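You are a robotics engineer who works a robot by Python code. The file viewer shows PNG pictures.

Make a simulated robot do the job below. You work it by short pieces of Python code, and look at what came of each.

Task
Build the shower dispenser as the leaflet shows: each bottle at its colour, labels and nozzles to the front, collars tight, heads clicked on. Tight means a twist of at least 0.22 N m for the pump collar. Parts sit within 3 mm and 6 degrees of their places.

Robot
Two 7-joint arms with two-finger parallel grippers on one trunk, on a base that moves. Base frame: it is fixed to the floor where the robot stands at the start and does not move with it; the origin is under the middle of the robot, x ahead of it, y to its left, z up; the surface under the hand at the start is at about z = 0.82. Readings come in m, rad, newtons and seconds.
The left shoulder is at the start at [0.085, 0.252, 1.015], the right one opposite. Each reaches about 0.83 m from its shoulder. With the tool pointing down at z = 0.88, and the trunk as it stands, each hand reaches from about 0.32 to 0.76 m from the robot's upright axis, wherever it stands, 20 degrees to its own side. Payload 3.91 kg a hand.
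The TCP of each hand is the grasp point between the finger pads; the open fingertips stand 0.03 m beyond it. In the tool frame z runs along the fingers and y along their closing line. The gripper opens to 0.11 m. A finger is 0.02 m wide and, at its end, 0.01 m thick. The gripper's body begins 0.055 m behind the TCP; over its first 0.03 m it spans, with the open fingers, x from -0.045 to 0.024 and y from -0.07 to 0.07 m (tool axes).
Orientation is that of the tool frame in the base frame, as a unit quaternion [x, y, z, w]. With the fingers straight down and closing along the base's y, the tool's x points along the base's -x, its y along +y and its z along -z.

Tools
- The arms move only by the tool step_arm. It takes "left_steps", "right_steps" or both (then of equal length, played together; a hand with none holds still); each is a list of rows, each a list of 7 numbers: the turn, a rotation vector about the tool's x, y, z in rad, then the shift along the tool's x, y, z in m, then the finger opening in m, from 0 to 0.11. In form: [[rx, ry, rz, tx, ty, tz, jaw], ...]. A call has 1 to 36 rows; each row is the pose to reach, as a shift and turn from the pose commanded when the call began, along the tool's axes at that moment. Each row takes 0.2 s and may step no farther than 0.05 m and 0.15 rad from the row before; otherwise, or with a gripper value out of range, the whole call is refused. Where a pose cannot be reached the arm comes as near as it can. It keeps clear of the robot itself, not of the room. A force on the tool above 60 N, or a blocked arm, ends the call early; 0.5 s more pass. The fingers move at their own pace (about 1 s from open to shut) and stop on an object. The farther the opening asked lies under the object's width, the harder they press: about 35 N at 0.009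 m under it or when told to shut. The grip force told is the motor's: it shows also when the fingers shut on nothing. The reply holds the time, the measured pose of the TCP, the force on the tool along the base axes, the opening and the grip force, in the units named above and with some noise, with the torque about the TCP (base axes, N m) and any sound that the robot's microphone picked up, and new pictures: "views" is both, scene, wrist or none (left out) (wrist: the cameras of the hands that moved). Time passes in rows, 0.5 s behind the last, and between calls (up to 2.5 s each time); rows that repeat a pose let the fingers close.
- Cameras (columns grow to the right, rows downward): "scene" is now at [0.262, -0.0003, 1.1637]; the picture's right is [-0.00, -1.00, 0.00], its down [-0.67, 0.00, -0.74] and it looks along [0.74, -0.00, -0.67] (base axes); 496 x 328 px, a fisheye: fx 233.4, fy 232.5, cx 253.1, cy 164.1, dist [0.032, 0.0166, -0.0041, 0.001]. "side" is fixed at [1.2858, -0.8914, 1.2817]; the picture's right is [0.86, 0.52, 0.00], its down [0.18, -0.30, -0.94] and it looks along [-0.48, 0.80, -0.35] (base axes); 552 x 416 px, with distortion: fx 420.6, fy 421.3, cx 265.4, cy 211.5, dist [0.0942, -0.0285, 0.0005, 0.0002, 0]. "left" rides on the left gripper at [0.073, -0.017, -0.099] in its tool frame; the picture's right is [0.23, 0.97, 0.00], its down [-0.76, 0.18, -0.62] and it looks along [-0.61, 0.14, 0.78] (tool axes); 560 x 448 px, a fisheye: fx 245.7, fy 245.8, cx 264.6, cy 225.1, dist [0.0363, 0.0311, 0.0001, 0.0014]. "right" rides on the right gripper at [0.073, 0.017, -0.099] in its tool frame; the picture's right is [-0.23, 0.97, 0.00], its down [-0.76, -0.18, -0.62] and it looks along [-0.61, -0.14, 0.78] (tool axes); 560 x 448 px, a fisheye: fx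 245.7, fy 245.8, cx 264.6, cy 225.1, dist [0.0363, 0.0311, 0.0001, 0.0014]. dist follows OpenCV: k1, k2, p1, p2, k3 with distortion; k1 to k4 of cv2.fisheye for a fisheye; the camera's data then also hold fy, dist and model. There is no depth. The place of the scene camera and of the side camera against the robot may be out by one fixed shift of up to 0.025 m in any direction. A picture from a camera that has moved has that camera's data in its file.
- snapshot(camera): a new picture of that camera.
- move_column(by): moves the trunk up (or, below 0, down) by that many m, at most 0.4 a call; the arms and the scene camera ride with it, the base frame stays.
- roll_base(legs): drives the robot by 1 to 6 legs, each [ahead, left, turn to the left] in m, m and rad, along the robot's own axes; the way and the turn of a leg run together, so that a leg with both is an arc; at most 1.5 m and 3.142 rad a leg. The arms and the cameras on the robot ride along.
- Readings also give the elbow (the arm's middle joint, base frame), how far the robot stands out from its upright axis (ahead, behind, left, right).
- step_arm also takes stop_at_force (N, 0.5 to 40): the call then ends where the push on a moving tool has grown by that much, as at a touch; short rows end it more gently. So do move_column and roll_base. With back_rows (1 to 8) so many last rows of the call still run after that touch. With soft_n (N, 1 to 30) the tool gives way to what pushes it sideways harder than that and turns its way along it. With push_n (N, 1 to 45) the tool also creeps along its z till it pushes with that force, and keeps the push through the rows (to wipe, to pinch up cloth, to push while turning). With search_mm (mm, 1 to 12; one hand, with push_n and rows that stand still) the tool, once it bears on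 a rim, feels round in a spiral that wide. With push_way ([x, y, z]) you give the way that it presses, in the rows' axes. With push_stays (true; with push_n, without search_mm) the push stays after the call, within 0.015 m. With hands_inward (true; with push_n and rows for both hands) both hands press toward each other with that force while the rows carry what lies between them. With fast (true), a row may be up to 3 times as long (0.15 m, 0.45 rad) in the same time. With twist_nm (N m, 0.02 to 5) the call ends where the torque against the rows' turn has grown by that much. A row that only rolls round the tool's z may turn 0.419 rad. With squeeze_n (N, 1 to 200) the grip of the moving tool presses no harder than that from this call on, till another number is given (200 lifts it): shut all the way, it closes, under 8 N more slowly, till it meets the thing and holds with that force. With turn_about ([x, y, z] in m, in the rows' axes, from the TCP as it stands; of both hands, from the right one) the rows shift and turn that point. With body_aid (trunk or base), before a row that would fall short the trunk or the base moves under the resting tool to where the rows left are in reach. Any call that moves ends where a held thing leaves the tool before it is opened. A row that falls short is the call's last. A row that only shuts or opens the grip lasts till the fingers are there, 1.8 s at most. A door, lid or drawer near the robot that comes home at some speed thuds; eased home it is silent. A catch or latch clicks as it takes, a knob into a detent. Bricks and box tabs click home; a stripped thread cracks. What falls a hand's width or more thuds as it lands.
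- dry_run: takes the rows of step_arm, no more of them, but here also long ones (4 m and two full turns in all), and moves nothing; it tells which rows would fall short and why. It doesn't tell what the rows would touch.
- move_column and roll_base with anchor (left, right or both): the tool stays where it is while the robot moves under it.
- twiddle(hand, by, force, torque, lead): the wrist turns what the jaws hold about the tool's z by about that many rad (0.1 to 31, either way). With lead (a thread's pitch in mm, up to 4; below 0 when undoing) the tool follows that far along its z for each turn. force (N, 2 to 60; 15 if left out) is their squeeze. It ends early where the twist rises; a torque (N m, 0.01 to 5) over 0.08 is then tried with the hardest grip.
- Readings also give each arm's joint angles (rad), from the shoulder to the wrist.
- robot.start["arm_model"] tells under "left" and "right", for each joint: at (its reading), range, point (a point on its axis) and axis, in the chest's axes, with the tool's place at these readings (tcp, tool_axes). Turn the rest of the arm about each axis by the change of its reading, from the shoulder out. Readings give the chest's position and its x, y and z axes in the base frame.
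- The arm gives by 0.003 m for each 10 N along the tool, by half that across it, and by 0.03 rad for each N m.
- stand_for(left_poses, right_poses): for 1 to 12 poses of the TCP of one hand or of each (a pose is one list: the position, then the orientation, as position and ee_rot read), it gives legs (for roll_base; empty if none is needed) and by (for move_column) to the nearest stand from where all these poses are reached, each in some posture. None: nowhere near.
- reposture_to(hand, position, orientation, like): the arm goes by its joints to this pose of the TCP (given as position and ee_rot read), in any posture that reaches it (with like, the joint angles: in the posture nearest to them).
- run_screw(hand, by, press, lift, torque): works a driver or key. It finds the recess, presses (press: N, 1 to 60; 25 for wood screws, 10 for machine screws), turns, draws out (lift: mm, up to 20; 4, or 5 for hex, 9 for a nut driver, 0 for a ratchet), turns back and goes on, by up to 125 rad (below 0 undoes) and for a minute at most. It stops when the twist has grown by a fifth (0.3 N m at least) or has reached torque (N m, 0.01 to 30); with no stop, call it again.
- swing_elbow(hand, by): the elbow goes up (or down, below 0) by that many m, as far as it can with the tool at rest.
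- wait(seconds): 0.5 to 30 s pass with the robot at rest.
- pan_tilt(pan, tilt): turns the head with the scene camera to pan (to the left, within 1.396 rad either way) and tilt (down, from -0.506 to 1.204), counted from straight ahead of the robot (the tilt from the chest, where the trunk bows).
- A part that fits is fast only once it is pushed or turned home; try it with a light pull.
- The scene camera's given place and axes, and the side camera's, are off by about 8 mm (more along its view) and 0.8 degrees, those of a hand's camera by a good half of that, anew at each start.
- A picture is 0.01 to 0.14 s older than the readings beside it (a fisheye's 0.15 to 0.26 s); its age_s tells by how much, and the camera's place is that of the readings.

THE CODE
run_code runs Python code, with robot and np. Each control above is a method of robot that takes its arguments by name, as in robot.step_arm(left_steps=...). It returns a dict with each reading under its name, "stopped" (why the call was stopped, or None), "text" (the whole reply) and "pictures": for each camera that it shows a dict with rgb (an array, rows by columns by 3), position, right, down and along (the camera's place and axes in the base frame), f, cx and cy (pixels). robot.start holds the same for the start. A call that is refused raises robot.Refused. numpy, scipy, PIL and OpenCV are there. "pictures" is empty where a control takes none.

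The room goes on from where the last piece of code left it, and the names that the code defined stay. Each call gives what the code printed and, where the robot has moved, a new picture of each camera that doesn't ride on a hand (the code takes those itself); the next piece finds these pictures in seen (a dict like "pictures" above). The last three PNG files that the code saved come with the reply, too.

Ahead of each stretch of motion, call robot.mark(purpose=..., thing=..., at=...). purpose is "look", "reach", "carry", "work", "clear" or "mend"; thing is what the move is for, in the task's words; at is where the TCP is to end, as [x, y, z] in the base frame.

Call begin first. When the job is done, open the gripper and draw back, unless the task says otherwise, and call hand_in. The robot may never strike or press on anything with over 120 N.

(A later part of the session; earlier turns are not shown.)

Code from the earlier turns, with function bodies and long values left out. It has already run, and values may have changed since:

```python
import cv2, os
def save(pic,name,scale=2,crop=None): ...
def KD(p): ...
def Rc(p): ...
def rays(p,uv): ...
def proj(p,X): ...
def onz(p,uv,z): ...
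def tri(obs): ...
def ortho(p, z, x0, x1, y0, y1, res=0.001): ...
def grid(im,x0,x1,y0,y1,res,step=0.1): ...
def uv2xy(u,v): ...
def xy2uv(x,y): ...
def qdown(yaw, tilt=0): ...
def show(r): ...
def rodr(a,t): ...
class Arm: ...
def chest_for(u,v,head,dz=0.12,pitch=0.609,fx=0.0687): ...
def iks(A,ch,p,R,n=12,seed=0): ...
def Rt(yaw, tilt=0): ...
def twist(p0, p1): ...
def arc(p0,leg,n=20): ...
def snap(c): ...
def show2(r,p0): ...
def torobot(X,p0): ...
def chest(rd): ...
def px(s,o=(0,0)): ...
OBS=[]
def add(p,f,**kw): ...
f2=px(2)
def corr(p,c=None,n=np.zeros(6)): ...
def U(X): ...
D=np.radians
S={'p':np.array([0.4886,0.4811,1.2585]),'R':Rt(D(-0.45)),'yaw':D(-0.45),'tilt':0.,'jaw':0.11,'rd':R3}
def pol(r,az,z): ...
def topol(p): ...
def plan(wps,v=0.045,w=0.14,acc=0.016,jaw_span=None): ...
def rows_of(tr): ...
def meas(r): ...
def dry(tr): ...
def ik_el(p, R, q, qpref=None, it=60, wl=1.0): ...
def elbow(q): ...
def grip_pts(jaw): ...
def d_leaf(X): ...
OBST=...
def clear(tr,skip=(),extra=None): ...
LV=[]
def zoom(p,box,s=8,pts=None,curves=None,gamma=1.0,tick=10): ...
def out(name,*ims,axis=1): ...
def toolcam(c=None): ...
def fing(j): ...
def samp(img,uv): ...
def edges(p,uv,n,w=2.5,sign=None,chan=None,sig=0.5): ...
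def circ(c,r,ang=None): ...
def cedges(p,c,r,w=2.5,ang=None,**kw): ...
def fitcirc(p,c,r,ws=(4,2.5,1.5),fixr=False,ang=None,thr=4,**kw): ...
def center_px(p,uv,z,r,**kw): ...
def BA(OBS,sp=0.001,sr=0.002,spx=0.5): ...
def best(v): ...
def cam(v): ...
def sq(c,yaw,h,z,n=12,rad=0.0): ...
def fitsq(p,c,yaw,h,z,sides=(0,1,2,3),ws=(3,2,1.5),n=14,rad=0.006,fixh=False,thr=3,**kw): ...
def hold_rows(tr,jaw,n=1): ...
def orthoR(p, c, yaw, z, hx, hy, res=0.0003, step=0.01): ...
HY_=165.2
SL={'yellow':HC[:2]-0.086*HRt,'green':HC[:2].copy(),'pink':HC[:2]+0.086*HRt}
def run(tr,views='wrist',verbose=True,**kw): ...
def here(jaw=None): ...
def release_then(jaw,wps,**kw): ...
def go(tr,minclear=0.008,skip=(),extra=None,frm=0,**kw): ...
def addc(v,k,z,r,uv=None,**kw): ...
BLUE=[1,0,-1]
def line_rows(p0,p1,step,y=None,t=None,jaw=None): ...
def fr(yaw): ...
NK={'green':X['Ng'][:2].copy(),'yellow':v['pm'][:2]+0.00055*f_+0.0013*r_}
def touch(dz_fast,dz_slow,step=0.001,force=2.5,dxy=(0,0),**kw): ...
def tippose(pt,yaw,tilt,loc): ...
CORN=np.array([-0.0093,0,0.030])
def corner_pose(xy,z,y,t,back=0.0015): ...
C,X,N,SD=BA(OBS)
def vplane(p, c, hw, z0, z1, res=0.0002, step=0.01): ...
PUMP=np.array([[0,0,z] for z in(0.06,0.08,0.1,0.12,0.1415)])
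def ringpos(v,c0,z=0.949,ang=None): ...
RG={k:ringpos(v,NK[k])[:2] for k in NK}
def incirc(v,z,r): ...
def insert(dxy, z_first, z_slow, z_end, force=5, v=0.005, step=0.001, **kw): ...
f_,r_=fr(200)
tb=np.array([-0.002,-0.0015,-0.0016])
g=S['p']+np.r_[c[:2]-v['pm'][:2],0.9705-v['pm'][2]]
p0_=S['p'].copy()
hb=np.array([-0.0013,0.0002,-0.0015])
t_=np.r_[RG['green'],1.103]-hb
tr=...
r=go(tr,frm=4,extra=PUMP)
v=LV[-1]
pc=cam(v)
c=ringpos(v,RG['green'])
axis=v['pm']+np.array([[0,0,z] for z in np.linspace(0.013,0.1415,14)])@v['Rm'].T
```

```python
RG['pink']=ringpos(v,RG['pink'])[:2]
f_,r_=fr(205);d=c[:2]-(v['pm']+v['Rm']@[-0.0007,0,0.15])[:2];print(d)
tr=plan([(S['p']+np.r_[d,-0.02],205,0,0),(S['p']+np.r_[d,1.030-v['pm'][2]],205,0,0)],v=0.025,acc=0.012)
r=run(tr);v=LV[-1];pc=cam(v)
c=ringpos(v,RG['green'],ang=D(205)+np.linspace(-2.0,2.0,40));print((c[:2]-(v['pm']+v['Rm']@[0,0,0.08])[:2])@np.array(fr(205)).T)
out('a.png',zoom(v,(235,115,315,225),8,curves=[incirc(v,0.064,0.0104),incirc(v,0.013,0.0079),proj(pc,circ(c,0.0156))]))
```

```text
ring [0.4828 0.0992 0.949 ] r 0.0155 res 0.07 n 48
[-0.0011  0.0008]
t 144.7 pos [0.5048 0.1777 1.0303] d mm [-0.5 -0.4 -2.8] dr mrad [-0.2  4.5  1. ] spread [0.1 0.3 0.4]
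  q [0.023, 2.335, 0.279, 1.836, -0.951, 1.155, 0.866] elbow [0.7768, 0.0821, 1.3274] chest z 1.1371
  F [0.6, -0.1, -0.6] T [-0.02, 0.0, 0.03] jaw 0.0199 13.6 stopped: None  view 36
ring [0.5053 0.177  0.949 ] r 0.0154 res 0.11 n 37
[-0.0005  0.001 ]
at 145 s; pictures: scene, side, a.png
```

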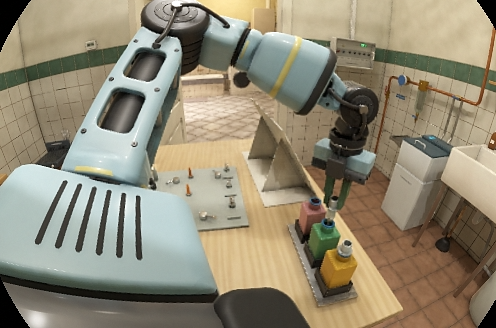

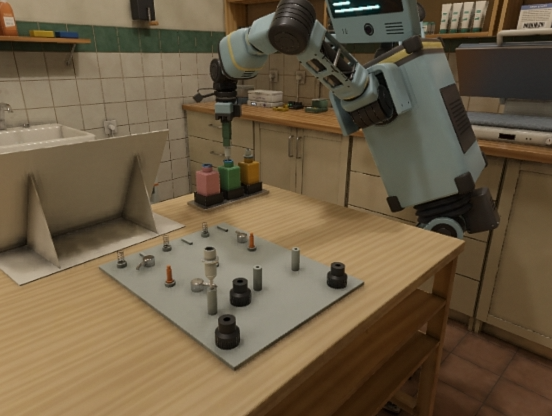

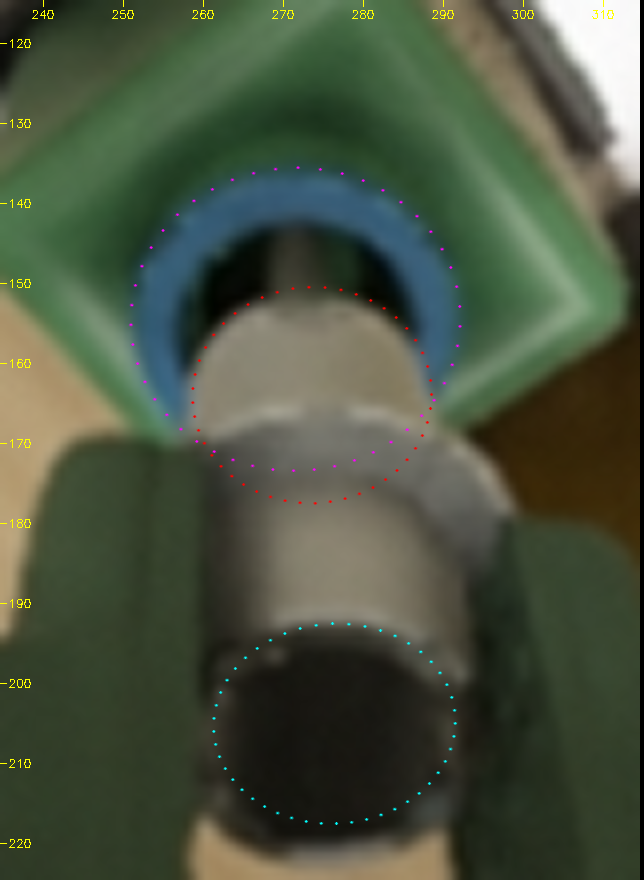

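```python
r=insert(0.0001*f_+0.0006*r_,1.024,0.989,0.982);v=LV[-1]
out('a.png',zoom(v,(235,135,315,225),7),zoom(snap('scene'),(295,190,365,270),8),zoom(snap('side'),(205,135,255,185),12))
OBST['green']=(SL['green'],0.038,0.932);OBST['Pg']=(NK['green'],0.016,0.975)
for y in (262,):
  for t in (15,20,25):
    p=tippose(np.r_[X['p3'][:2],0.9405],y,t,[-0.004,0,0.028])
    tr=plan([(pol(0.5,245,1.04),y,t/2,0.036),(p+[0,0,0.04],y,t,0.036),(p,y,t,0.036),(p+[0,0,0.08],y,t,0.036)])
    q,e=ik_el(p+[0,0,0.08],Rt(D(y),D(t)),np.array([1.4,2.0,-1.5,0.8,-1.4,1.0,0.5]))
    print(y,t,np.round(q,2),round(e,4),dry(tr)[:150])
```

```text
t 148.7 pos [0.505  0.1782 0.9862] d mm [-0.5  0.7  1.3] dr mrad [-1.   5.8  0.2] spread [0.3 0.8 0.3]
  q [-0.058, 2.332, 0.255, 1.868, -1.007, 1.045, 0.897] elbow [0.7599, 0.0798, 1.3158] chest z 1.1371
  F [0.3, -1.1, 1.0] T [0.01, 0.0, -0.03] jaw 0.0199 13.4 stopped: stopped in row 17 (left hand): the force on the tool changed by as much as was asked; the commanded pose now lies on the row's line, as far along as the tool got  view 37
262 15 [ 0.7   1.75 -0.45  0.19 -1.32  1.44  0.01] 0.0014 every row is in reach
262 20 [ 1.29  1.92 -1.09  0.65 -1.31  1.28  0.25] 0.0 every row is in reach
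262 25 [ 1.37  2.02 -1.21  0.86 -1.34  1.14  0.36] 0.0 every row is in reach
at 149 s; pictures: scene, side, a.png
```

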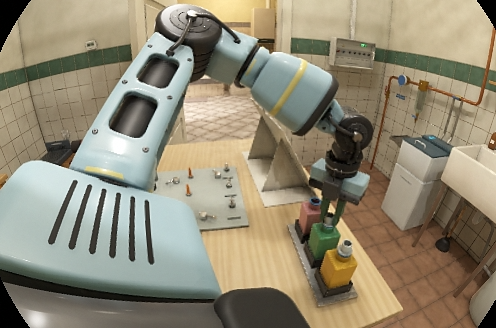

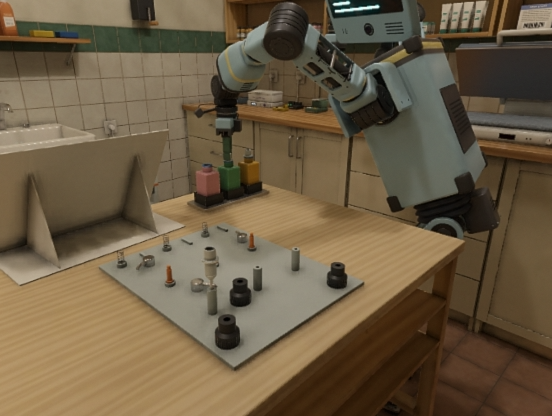

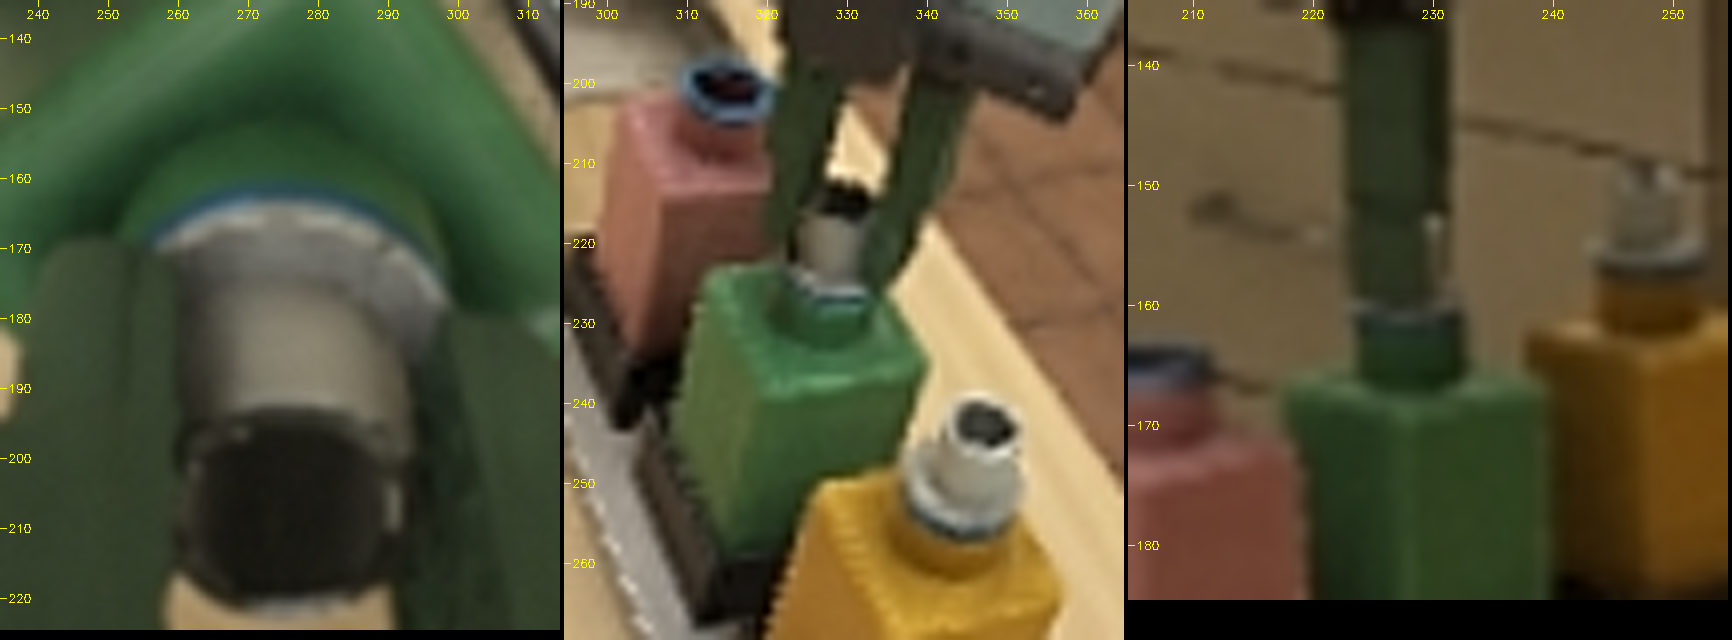

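```python
Y3,T3=262,19
p0_=S['p'].copy();tb=np.array([-0.002,-0.001,-0.001]);g=corner_pose(X['p3'],0.969,Y3,T3,0.006)-tb
tr=release_then(0.034,[(p0_+[0,0,0.036],205,0,0.036),(pol(0.42,220,1.04),222,3,0.036),(pol(0.55,252,1.04),252,12,0.036),(g+[-0.004,0.012,0.016],Y3,T3,0.036),(g,Y3,T3,0.036)])
robot.mark(purpose="reach",thing="pump body",at=list(map(float,corner_pose(X['p3'],0.94,Y3,T3,0.006))))
r=go(tr,frm=4);v=LV[-1];save(v,'l.png',2)
c,rr=addc(v,'p3',0.9575,0.0078,sign=1);cn=v['pm']+v['Rm']@CORN;print(cn,(c[:2]-cn[:2])@np.array(fr(Y3)).T)
```

```text
21 rows; every row is in reach {'p3': (0.013, 16), 'Pg': (0.047, 0), 'pink': (0.061, 0), 'leaf': (0.072, 2), 'green': (0.077, 0)}
t 153.6 pos [ 0.8681 -0.3665  0.9982] d mm [-2.4 -1.5 -3.2] dr mrad [ 1.9  3.6 -6.1] spread [0.3 1.  0.2]
  q [1.155, 1.929, -1.309, 0.695, -0.995, 1.108, 0.215] elbow [0.9571, -0.0075, 1.203] chest z 1.1371
  F [-0.3, -0.1, 0.1] T [0.0, -0.01, 0.0] jaw 0.0362 0.1 stopped: None  view 38
p3 [272.21 191.14] [ 0.8668 -0.372   0.9575] r 0.0079 res 0.18 48
[ 0.8679 -0.3674  0.9668] [ 0.0047 -0.0004]
at 154 s; pictures: scene, side, l.png
```

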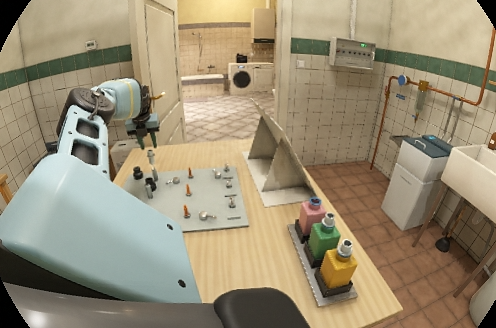

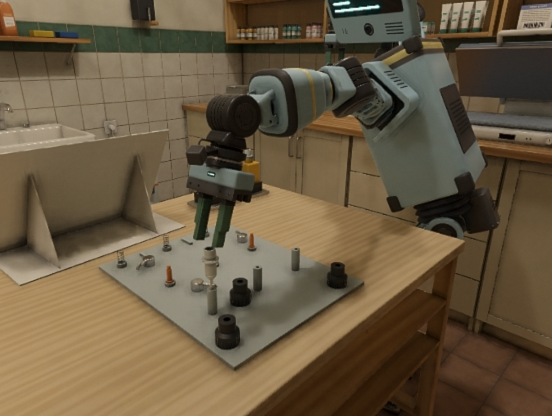

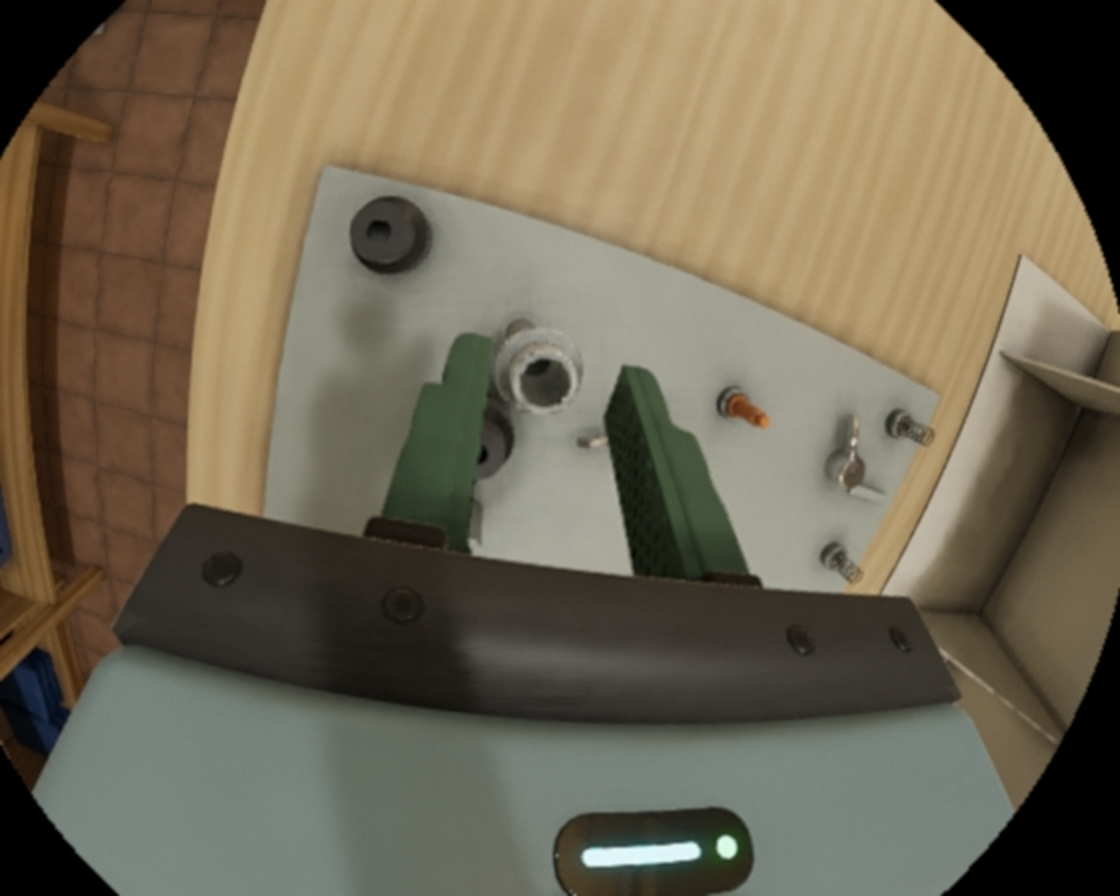

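```python
add(v,f2,c3=(378,230),k3=(763,422),tFR=(326,165),tNR=(939,395),g3=(926,436),g2=(852,575),h3=(849,472))
f_,r_=fr(Y3);g=S['p']+np.r_[c[:2]-0.006*f_-cn[:2],0.9402-cn[2]]
tr=plan([(g,Y3,T3,0.036)],v=0.015,acc=0.01);tr=hold_rows(hold_rows(tr,0.036),0.0,1)
r=go(tr,skip=['p3'],squeeze_n=15);v=LV[-1];save(v,'b.png',4,(225,130,335,230));cn=v['pm']+v['Rm']@CORN;print(cn)
assert 0.018<r['left_gripper_width']<0.022
del OBST['p3'];OBST['post3']=(X['p3'][:2],0.009,0.879)
ct,rr,md,e=fitcirc(cam(v),np.r_[c[:2],0.9575],0.0079,sign=1);print(ct,rr,md)
PTOP=v['Rm'].T@(ct-v['pm']);PDIR=Rt(D(Y3),D(T3)).T@[0,0,-1];PUMP3=np.array([PTOP+PDIR*s for s in(0.05,0.07,0.09,0.11,0.1285)])
p0_=S['p'].copy();hb=np.array([-0.0008,0.0,-0.0025]);YP=205;t_=tippose(np.r_[RG['pink'],0.962],YP,T3,PUMP3[-1])-hb
tr=plan([(p0_+[0,0,0.04],Y3,T3,0),(p0_+[0,0,0.08],Y3,T3,0),(pol(0.58,260,1.075),254,T3,0),(pol(0.42,235,1.095),230,T3,0),(pol(0.425,212,1.11),209,T3,0),(t_,YP,T3,0)],v=0.038,acc=0.012)
robot.mark(purpose="carry",thing="pump body",at=list(map(float,t_-[0,0,0.117])))
r=go(tr,frm=4,extra=PUMP3);v=LV[-1];save(v,'l.png',2)
pc=cam(v)
axis=v['pm']+np.array([PTOP+PDIR*s for s in np.linspace(0,0.1285,14)])@v['Rm'].T
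out('a.png',zoom(v,(235,125,315,225),7,curves=[proj(pc,axis),proj(pc,circ(np.r_[RG['pink'],0.95],0.0155))]),zoom(snap('scene'),(280,130,380,250),6),zoom(snap('side'),(170,100,270,200),6))
```

```text
6 rows; every row is in reach {'c2': (0.078, 3), 'c3': (0.087, 3), 'z2': (0.107, 3), 'h2': (0.111, 3), 'tray': (0.117, 3)}
t 156.1 pos [ 0.8682 -0.3656  0.9711] d mm [-2.1 -1.8 -3.6] dr mrad [ 2.   2.7 -6.2] spread [0.2 0.6 0.2]
  q [1.192, 1.911, -1.4, 0.721, -0.967, 1.045, 0.223] elbow [0.9565, -0.0091, 1.1921] chest z 1.1371
  F [0.0, 0.0, 1.2] T [-0.01, -0.02, 0.01] jaw 0.0199 11.9 stopped: None {'left_mean force': [0.09, -0.28, 0.07]} view 39
[ 0.868  -0.3665  0.9397]
[ 0.8672 -0.3712  0.9575] 0.007822412845900304 0.13210310939771724
23 rows; every row is in reach {'pink': (0.013, 18), 'green': (0.056, 18), 'c2': (0.06, 0), 'post3': (0.063, 0), 'Pg': (0.065, 16)}
t 161.0 pos [0.4881 0.102  1.1031] d mm [-0.7  0.4 -3.5] dr mrad [ 1.9 -4.  -0.8] spread [0.2 0.4 0.4]
  q [0.3, 2.267, 0.134, 1.826, -1.161, 1.101, 0.817] elbow [0.8391, 0.0625, 1.3358] chest z 1.1377
  F [-0.2, 0.1, -0.5] T [-0.01, 0.0, -0.01] jaw 0.0199 12.7 stopped: None  view 40
at 161 s; pictures: scene, side, b.png, l.png, a.png
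```

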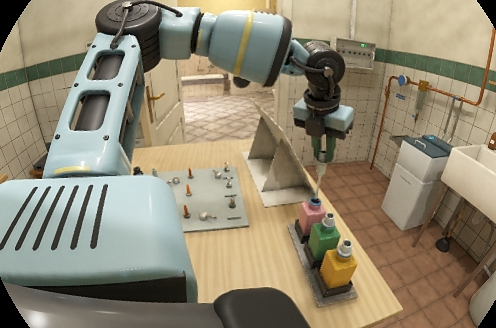

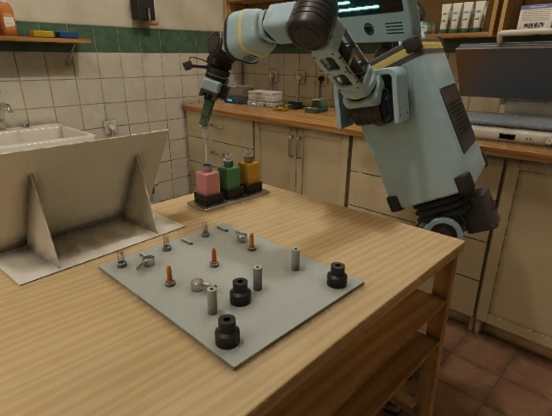

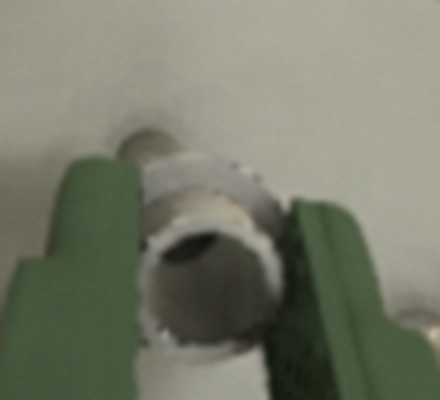

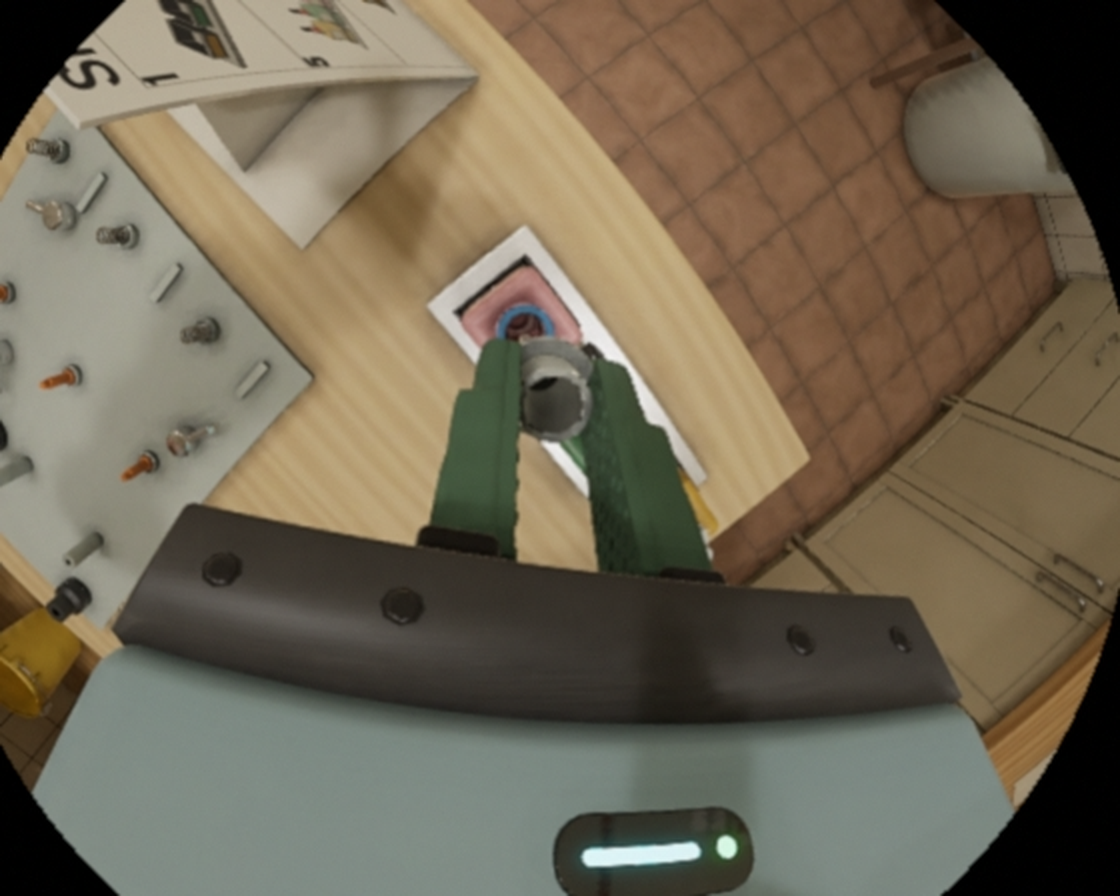

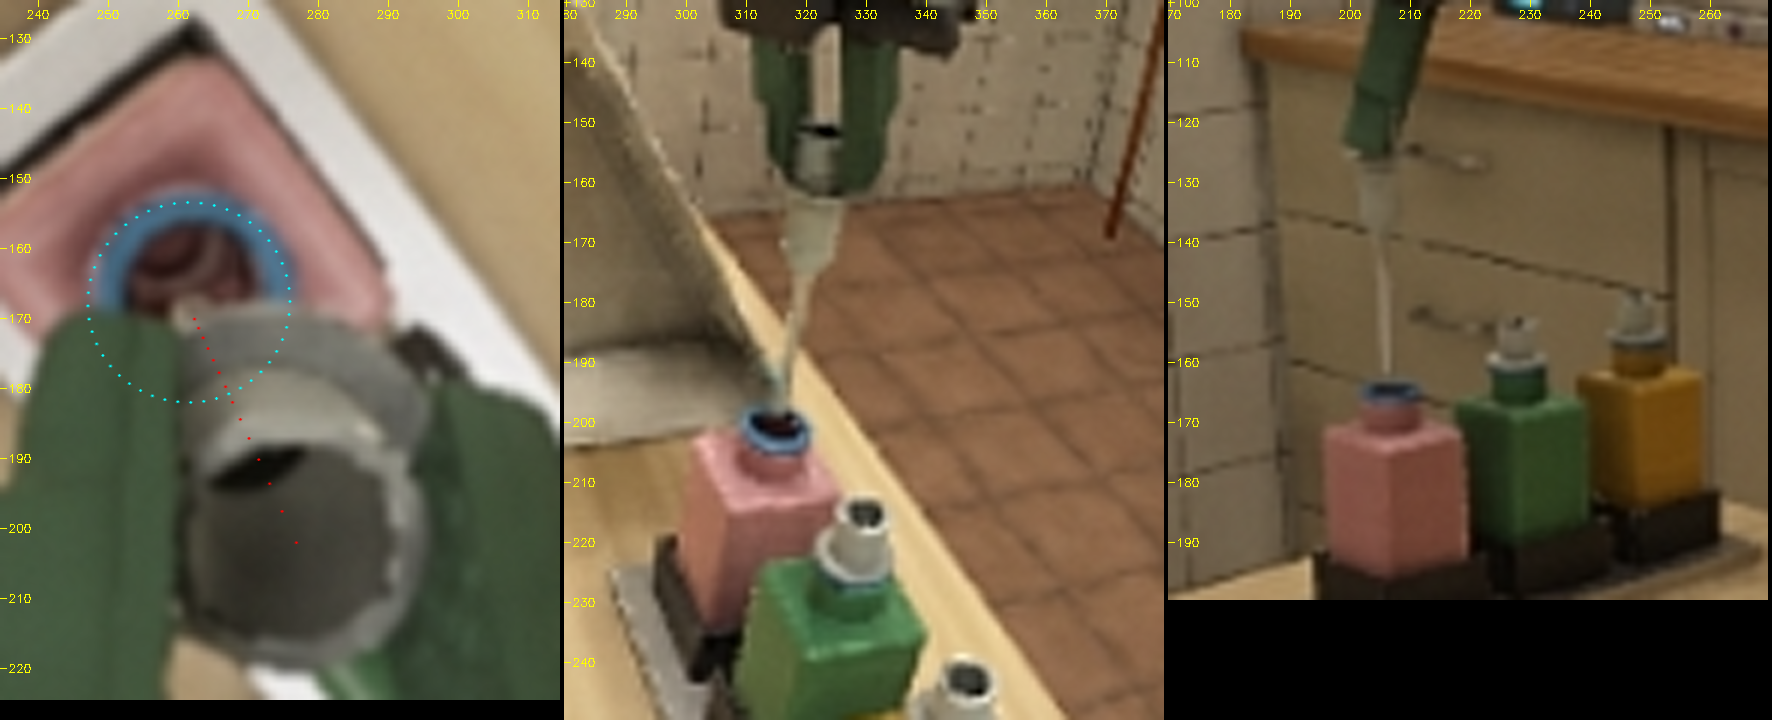

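```python
c=ringpos(v,RG['pink'],ang=D(YP)+np.linspace(-1.5,1.5,40))
cone=v['pm']+v['Rm']@(PTOP+PDIR*0.06);d=c[:2]-cone[:2];print(d@np.array(fr(YP)).T)
ztop=(v['pm']+v['Rm']@PTOP)[2];dz=(1.030-0.013)-ztop
tr=plan([(S['p']+np.r_[d,-0.02],YP,T3,0),(S['p']+np.r_[d,dz],YP,T3,0)],v=0.025,acc=0.012)
r=run(tr);v=LV[-1];pc=cam(v)
c=ringpos(v,RG['pink'],ang=D(YP)+np.linspace(-1.2,1.7,40));cone=v['pm']+v['Rm']@(PTOP+PDIR*0.06);print((c[:2]-cone[:2])@np.array(fr(YP)).T)
out('a.png',zoom(v,(235,135,315,225),8,curves=[proj(pc,circ(v['pm']+v['Rm']@(PTOP+PDIR*0.02),0.0155)),proj(pc,circ(v['pm']+v['Rm']@PTOP,0.0079)),proj(pc,circ(c,0.0156))]),zoom(snap('scene'),(290,160,350,230),9),zoom(snap('side'),(185,130,235,180),12))
```

```text
ring [0.4811 0.099  0.949 ] r 0.0155 res 0.05 n 40
[ 0.0022 -0.0002]
t 162.7 pos [0.4857 0.1012 1.0309] d mm [-1.1  0.4 -3.3] dr mrad [ 1.5 -2.9 -1.1] spread [0.7 0.6 0.5]
  q [0.194, 2.238, 0.077, 1.899, -1.29, 0.939, 0.918] elbow [0.8203, 0.0545, 1.3228] chest z 1.1377
  F [-0.7, 0.3, 0.0] T [0.0, -0.05, 0.02] jaw 0.0199 12.3 stopped: None  view 41
ring [0.4863 0.1007 0.949 ] r 0.0184 res 0.13 n 15
[-0.0059  0.0008]
at 163 s; pictures: scene, side, a.png
```

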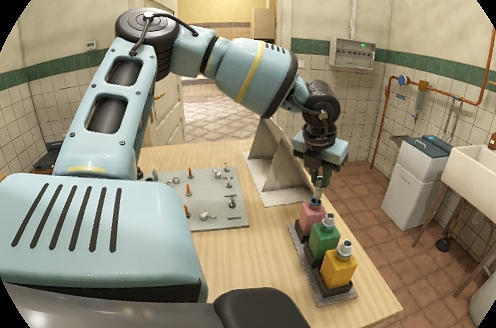

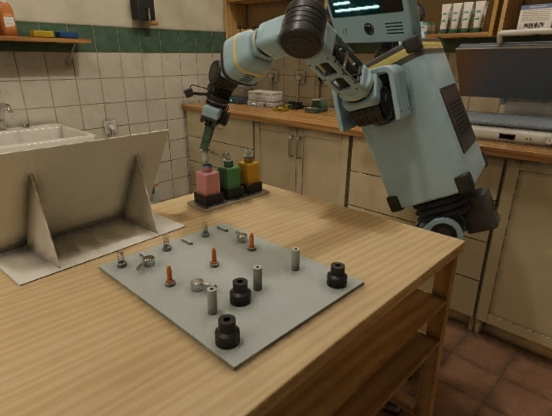

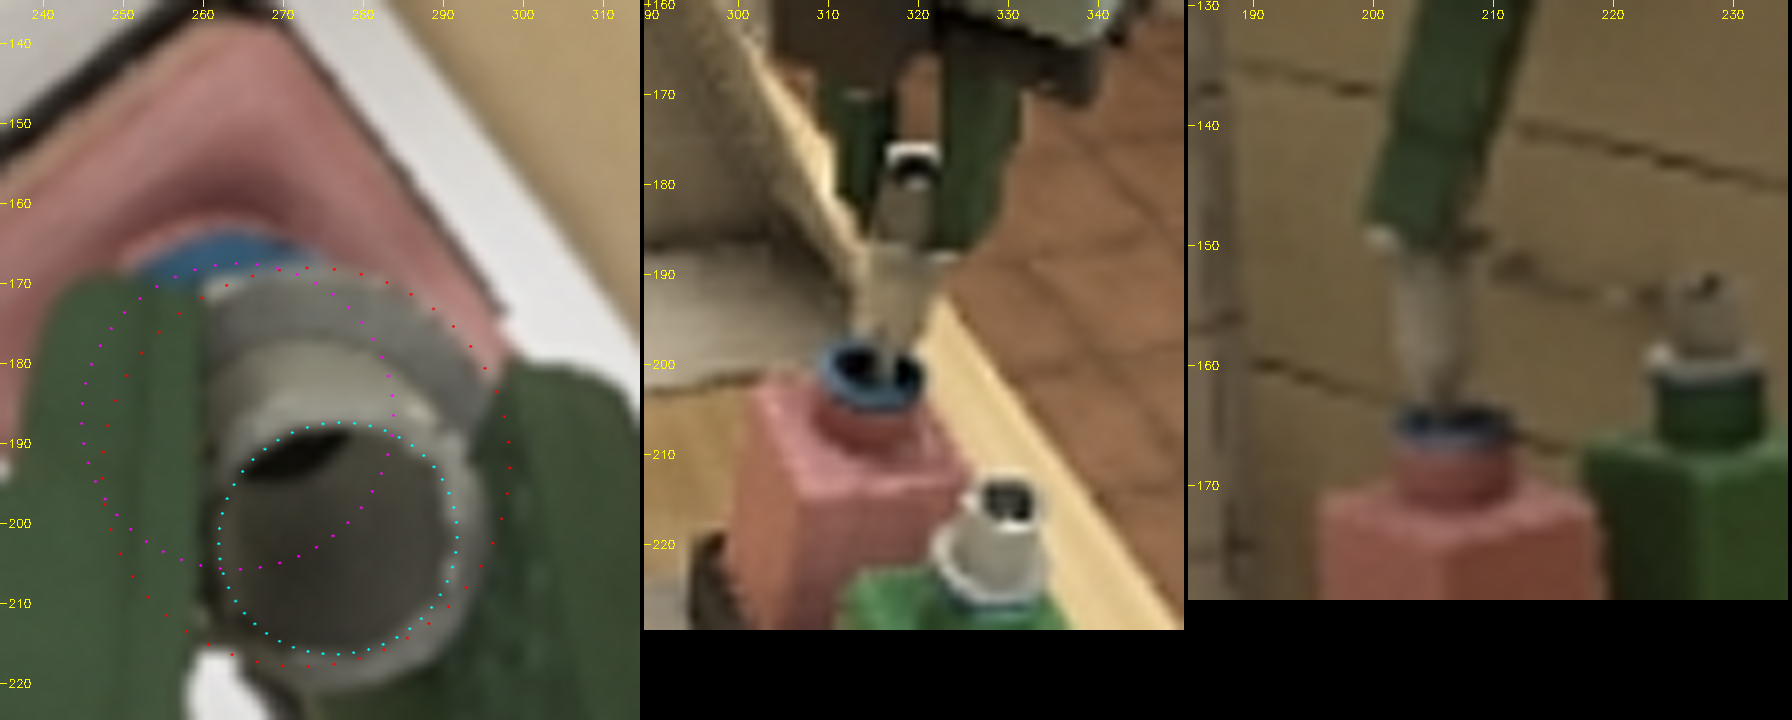

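```python
c,rr,md,e=fitcirc(pc,np.r_[0.4815,0.099,0.949],0.0156,fixr=True,sign=1,chan=BLUE,ang=D(YP)+np.linspace(-0.45,0.75,24),thr=12,ws=(3,2,1.5))
print(c,md,len(e),(c[:2]-cone[:2])@np.array(fr(YP)).T)
x,md2,e2=fitsq(pc,c,HY_,0.0268,0.926,sides=(0,1),fixh=True);print(x,md2,(x[:2]-cone[:2])@np.array(fr(YP)).T)
out('a.png',zoom(v,(225,125,315,225),8,curves=[e,proj(pc,circ(c,0.0156)),e2]))
```

```text
[0.484  0.0989 0.949 ] 0.09567299477232014 22 [-0.003   0.0014]
[  0.4821   0.0969 164.5564   0.0268] 0.06781678282894574 [-0.0004  0.0025]
at 163 s; pictures: a.png
```

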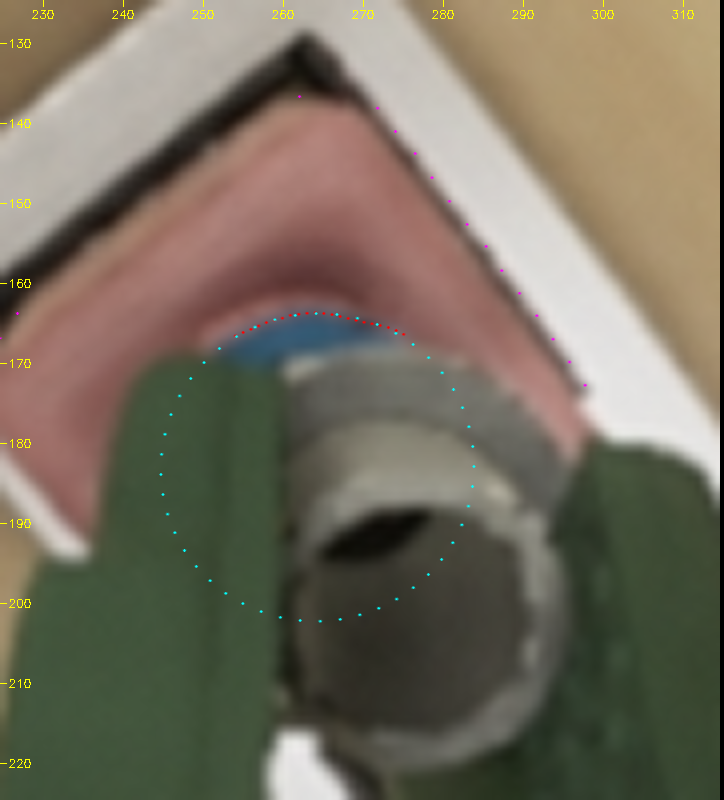

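```python
def fresh(v=None):
    # replace the last view's pixels by a fresh still from the same pose
    v=LV[-1];p=snap('left');v['rgb_old']=v['rgb'];v['rgb']=p['rgb'];v['age']=p['age_s'];v['p2']=p['position'];return v
print(v['age_s'],v['position']);v=fresh();print(v['age'],v['p2']);pc=cam(v)
c,rr,md,e=fitcirc(pc,np.r_[0.483,0.099,0.949],0.0156,fixr=True,sign=1,chan=BLUE,ang=D(YP)+np.linspace(-0.45,0.75,24),thr=12,ws=(3,2,1.5))
print(c,md,len(e),(c[:2]-cone[:2])@np.array(fr(YP)).T)
a=cv2.cvtColor(v['rgb_old'],cv2.COLOR_RGB2GRAY);b_=cv2.cvtColor(v['rgb'],cv2.COLOR_RGB2GRAY)
print(cv2.phaseCorrelate(a[60:160,200:330].astype(np.float32),b_[60:160,200:330].astype(np.float32),cv2.createHanningWindow((130,100),cv2.CV_32F)))
print([(round(w['age_s'],2)) for w in LV[-12:]])
sd=snap('side');sc=snap('scene')
out('a.png',zoom(v,(225,125,315,225),7,curves=[e,proj(pc,circ(c,0.0156))]),zoom(sc,(300,175,335,215),16),zoom(sd,(195,145,220,180),18))
```

```text
0.223 [0.4582 0.0693 1.1475]
0.223 [0.4582 0.0693 1.1475]
[0.4839 0.099  0.949 ] 0.09540282881999036 23 [-0.003   0.0013]
((0.5271004008585578, -0.04047461156015686), 0.9659919945045754)
[0.21, 0.21, 0.21, 0.21, 0.23, 0.23, 0.22, 0.22, 0.21, 0.21, 0.22, 0.22]
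at 163 s; pictures: a.png
```

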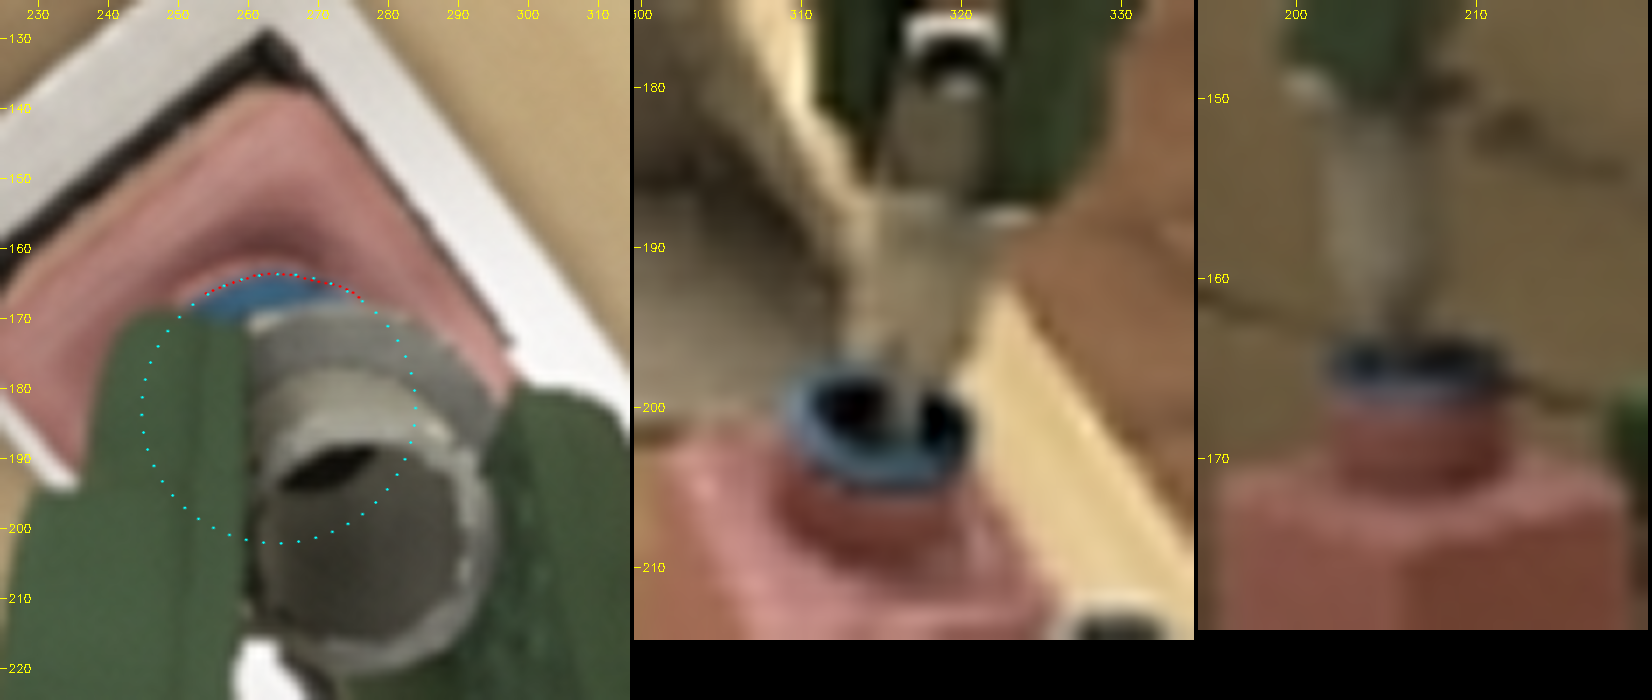

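```python
f_,r_=fr(YP);ztop=(v['pm']+v['Rm']@PTOP)[2];zo=v['pm'][2]-ztop-0.013
r=insert(-0.0027*f_+0.0014*r_,1.026+zo,0.989+zo,0.982+zo);v=LV[-1];print('top z',(v['pm']+v['Rm']@PTOP))
out('a.png',zoom(v,(235,135,315,225),7),zoom(snap('scene'),(290,170,360,250),8),zoom(snap('side'),(190,135,260,185),10))
```

```text
t 166.5 pos [0.4887 0.1011 0.9865] d mm [-1.1  0.4  0.6] dr mrad [ 1.4 -3.2 -1.4] spread [0.5 0.3 0.2]
  q [0.117, 2.224, 0.045, 1.936, -1.388, 0.841, 0.998] elbow [0.8088, 0.0516, 1.3063] chest z 1.1377
  F [-0.9, -0.9, 0.7] T [-0.01, -0.02, -0.02] jaw 0.0199 12.6 stopped: stopped in row 17 (left hand): the force on the tool changed by as much as was asked; the commanded pose now lies on the row's line, as far along as the tool got  view 42
top z [0.4835 0.0988 0.9728]
at 167 s; pictures: scene, side, a.png
```

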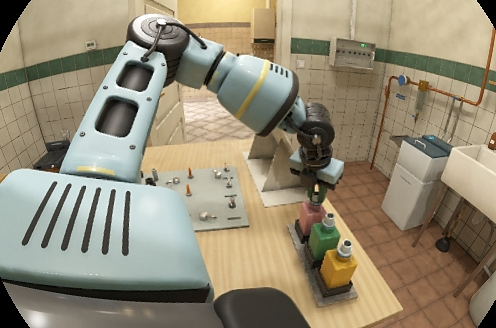

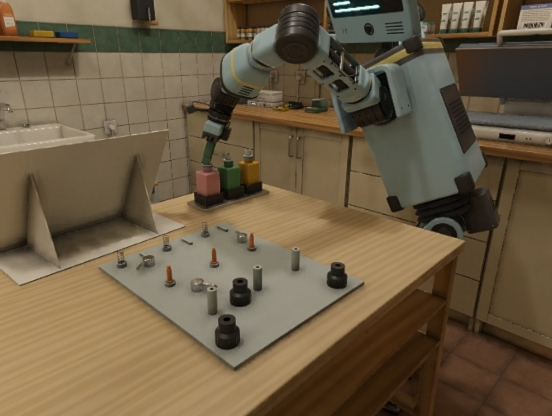

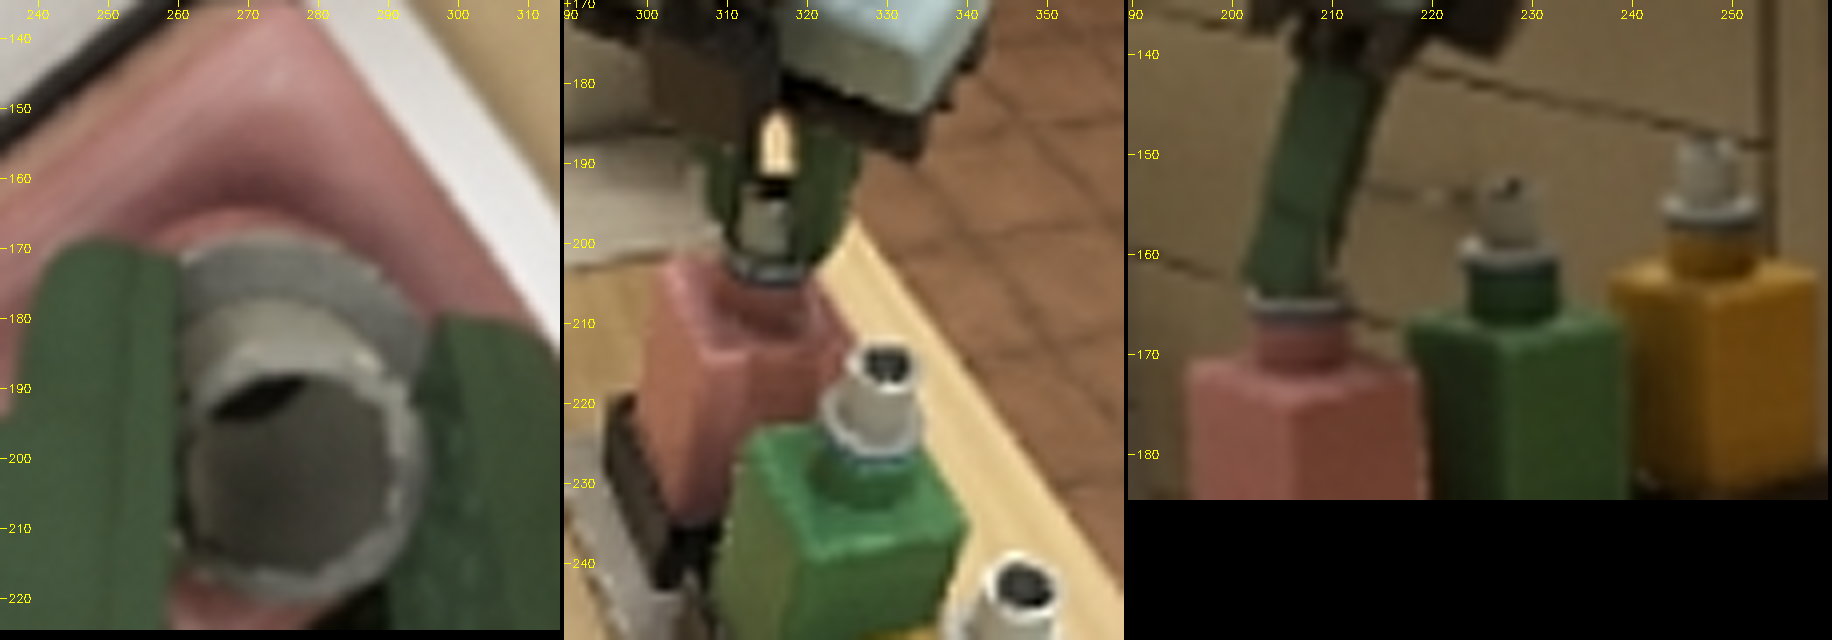

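```python
PT={'yellow':np.r_[0.5277,0.2608,0.973],'green':np.r_[0.5053,0.178,0.973],'pink':np.r_[0.4835,0.0988,0.973]}
OBST['pink']=(SL['pink'],0.038,0.932);OBST['Pp']=(PT['pink'],0.016,0.975)
C,X,N,SD=BA(OBS);CAL=C;print(C['left']);print({k:X[k] for k in X if k[0] in 'gkhc' and len(k)==2})
out('b.png',*[vplane(cam(LV[i]),X[k],0.02,0.815,0.885,0.0001) for i,k in((18,'g1'),(18,'g2'),(23,'g3'),(14,'k1'))])
def settle(tr): return tr+[tr[-1]]
p0_=S['p'].copy();tb=np.array([-0.0016,-0.0011,-0.002]);g=np.r_[X['g1'][:2],0.905]-tb
tr=settle(release_then(0.034,[(p0_+[0,0,0.036],YP,T3,0.034),(pol(0.44,222,1.03),222,10,0.03),(g+[0.008,0.02,0.05],245,0,0.028),(g,248,0,0.028)]))
robot.mark(purpose="reach",thing="spring",at=[*map(float,X['g1'][:2]),0.882])
r=go(tr,frm=4);v=LV[-1];save(v,'l.png',2)
pc=cam(v);out('a.png',orthoR(pc,v['pm'],248,0.863,0.025,0.025,0.0001,0.005),orthoR(pc,v['pm'],248,0.836,0.025,0.025,0.0001,0.005),vplane(pc,v['pm'],0.02,0.815,0.885,0.00014))
```

```text
rms px 0.5007185943977381 max 3.912980645452876 finger [ 0.0003  0.0011 -0.0004] res [ 0.3 -0.2  0.2  0.1 -0.  -1.  -0.3  0.6  0.5  0.   0.3 -0.2 -0.1 -1.  -0.2  0.2 -0.2  0.1  0.1  1. ]
[-0.0052 -0.0017  0.0062 -0.0061 -0.0078  0.0079 -0.      0.      0.    ]
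{'c1': array([ 1.0225, -0.1571,  0.8707]), 'c2': array([ 0.8887, -0.3141,  0.8718]), 'c3': array([ 0.9396, -0.4247,  0.871 ]), 'g1': array([ 0.6356, -0.1098,  0.8599]), 'g2': array([ 0.61 , -0.222,  0.862]), 'g3': array([ 0.5836, -0.334 ,  0.8618]), 'h1': array([ 0.7378, -0.0879,  0.8443]), 'h2': array([ 0.7891, -0.3226,  0.8442]), 'h3': array([ 0.6303, -0.2987,  0.8436]), 'k1': array([ 0.7848, -0.1157,  0.8691]), 'k2': array([ 0.7568, -0.2269,  0.8687]), 'k3': array([ 0.7307, -0.3385,  0.8698])}
14 rows; every row is in reach {'g1': (0.014, 9), 'Pp': (0.048, 0), 'leaf': (0.05, 9), 'tray': (0.051, 8), 'z1': (0.063, 8)}
t 169.7 pos [ 0.6348 -0.1091  0.9035] d mm [-2.3 -0.4 -3.5] dr mrad [ 2.9  1.7 -1.8] spread [0.4 0.6 0.6]
  q [0.583, 1.916, -0.654, 1.517, -1.143, 1.082, 0.897] elbow [0.894, -0.0078, 1.2247] chest z 1.1377
  F [0.3, 1.0, -0.5] T [0.01, 0.0, 0.0] jaw 0.029 0.0 stopped: None  view 43
at 170 s; pictures: scene, side, b.png, l.png, a.png
```

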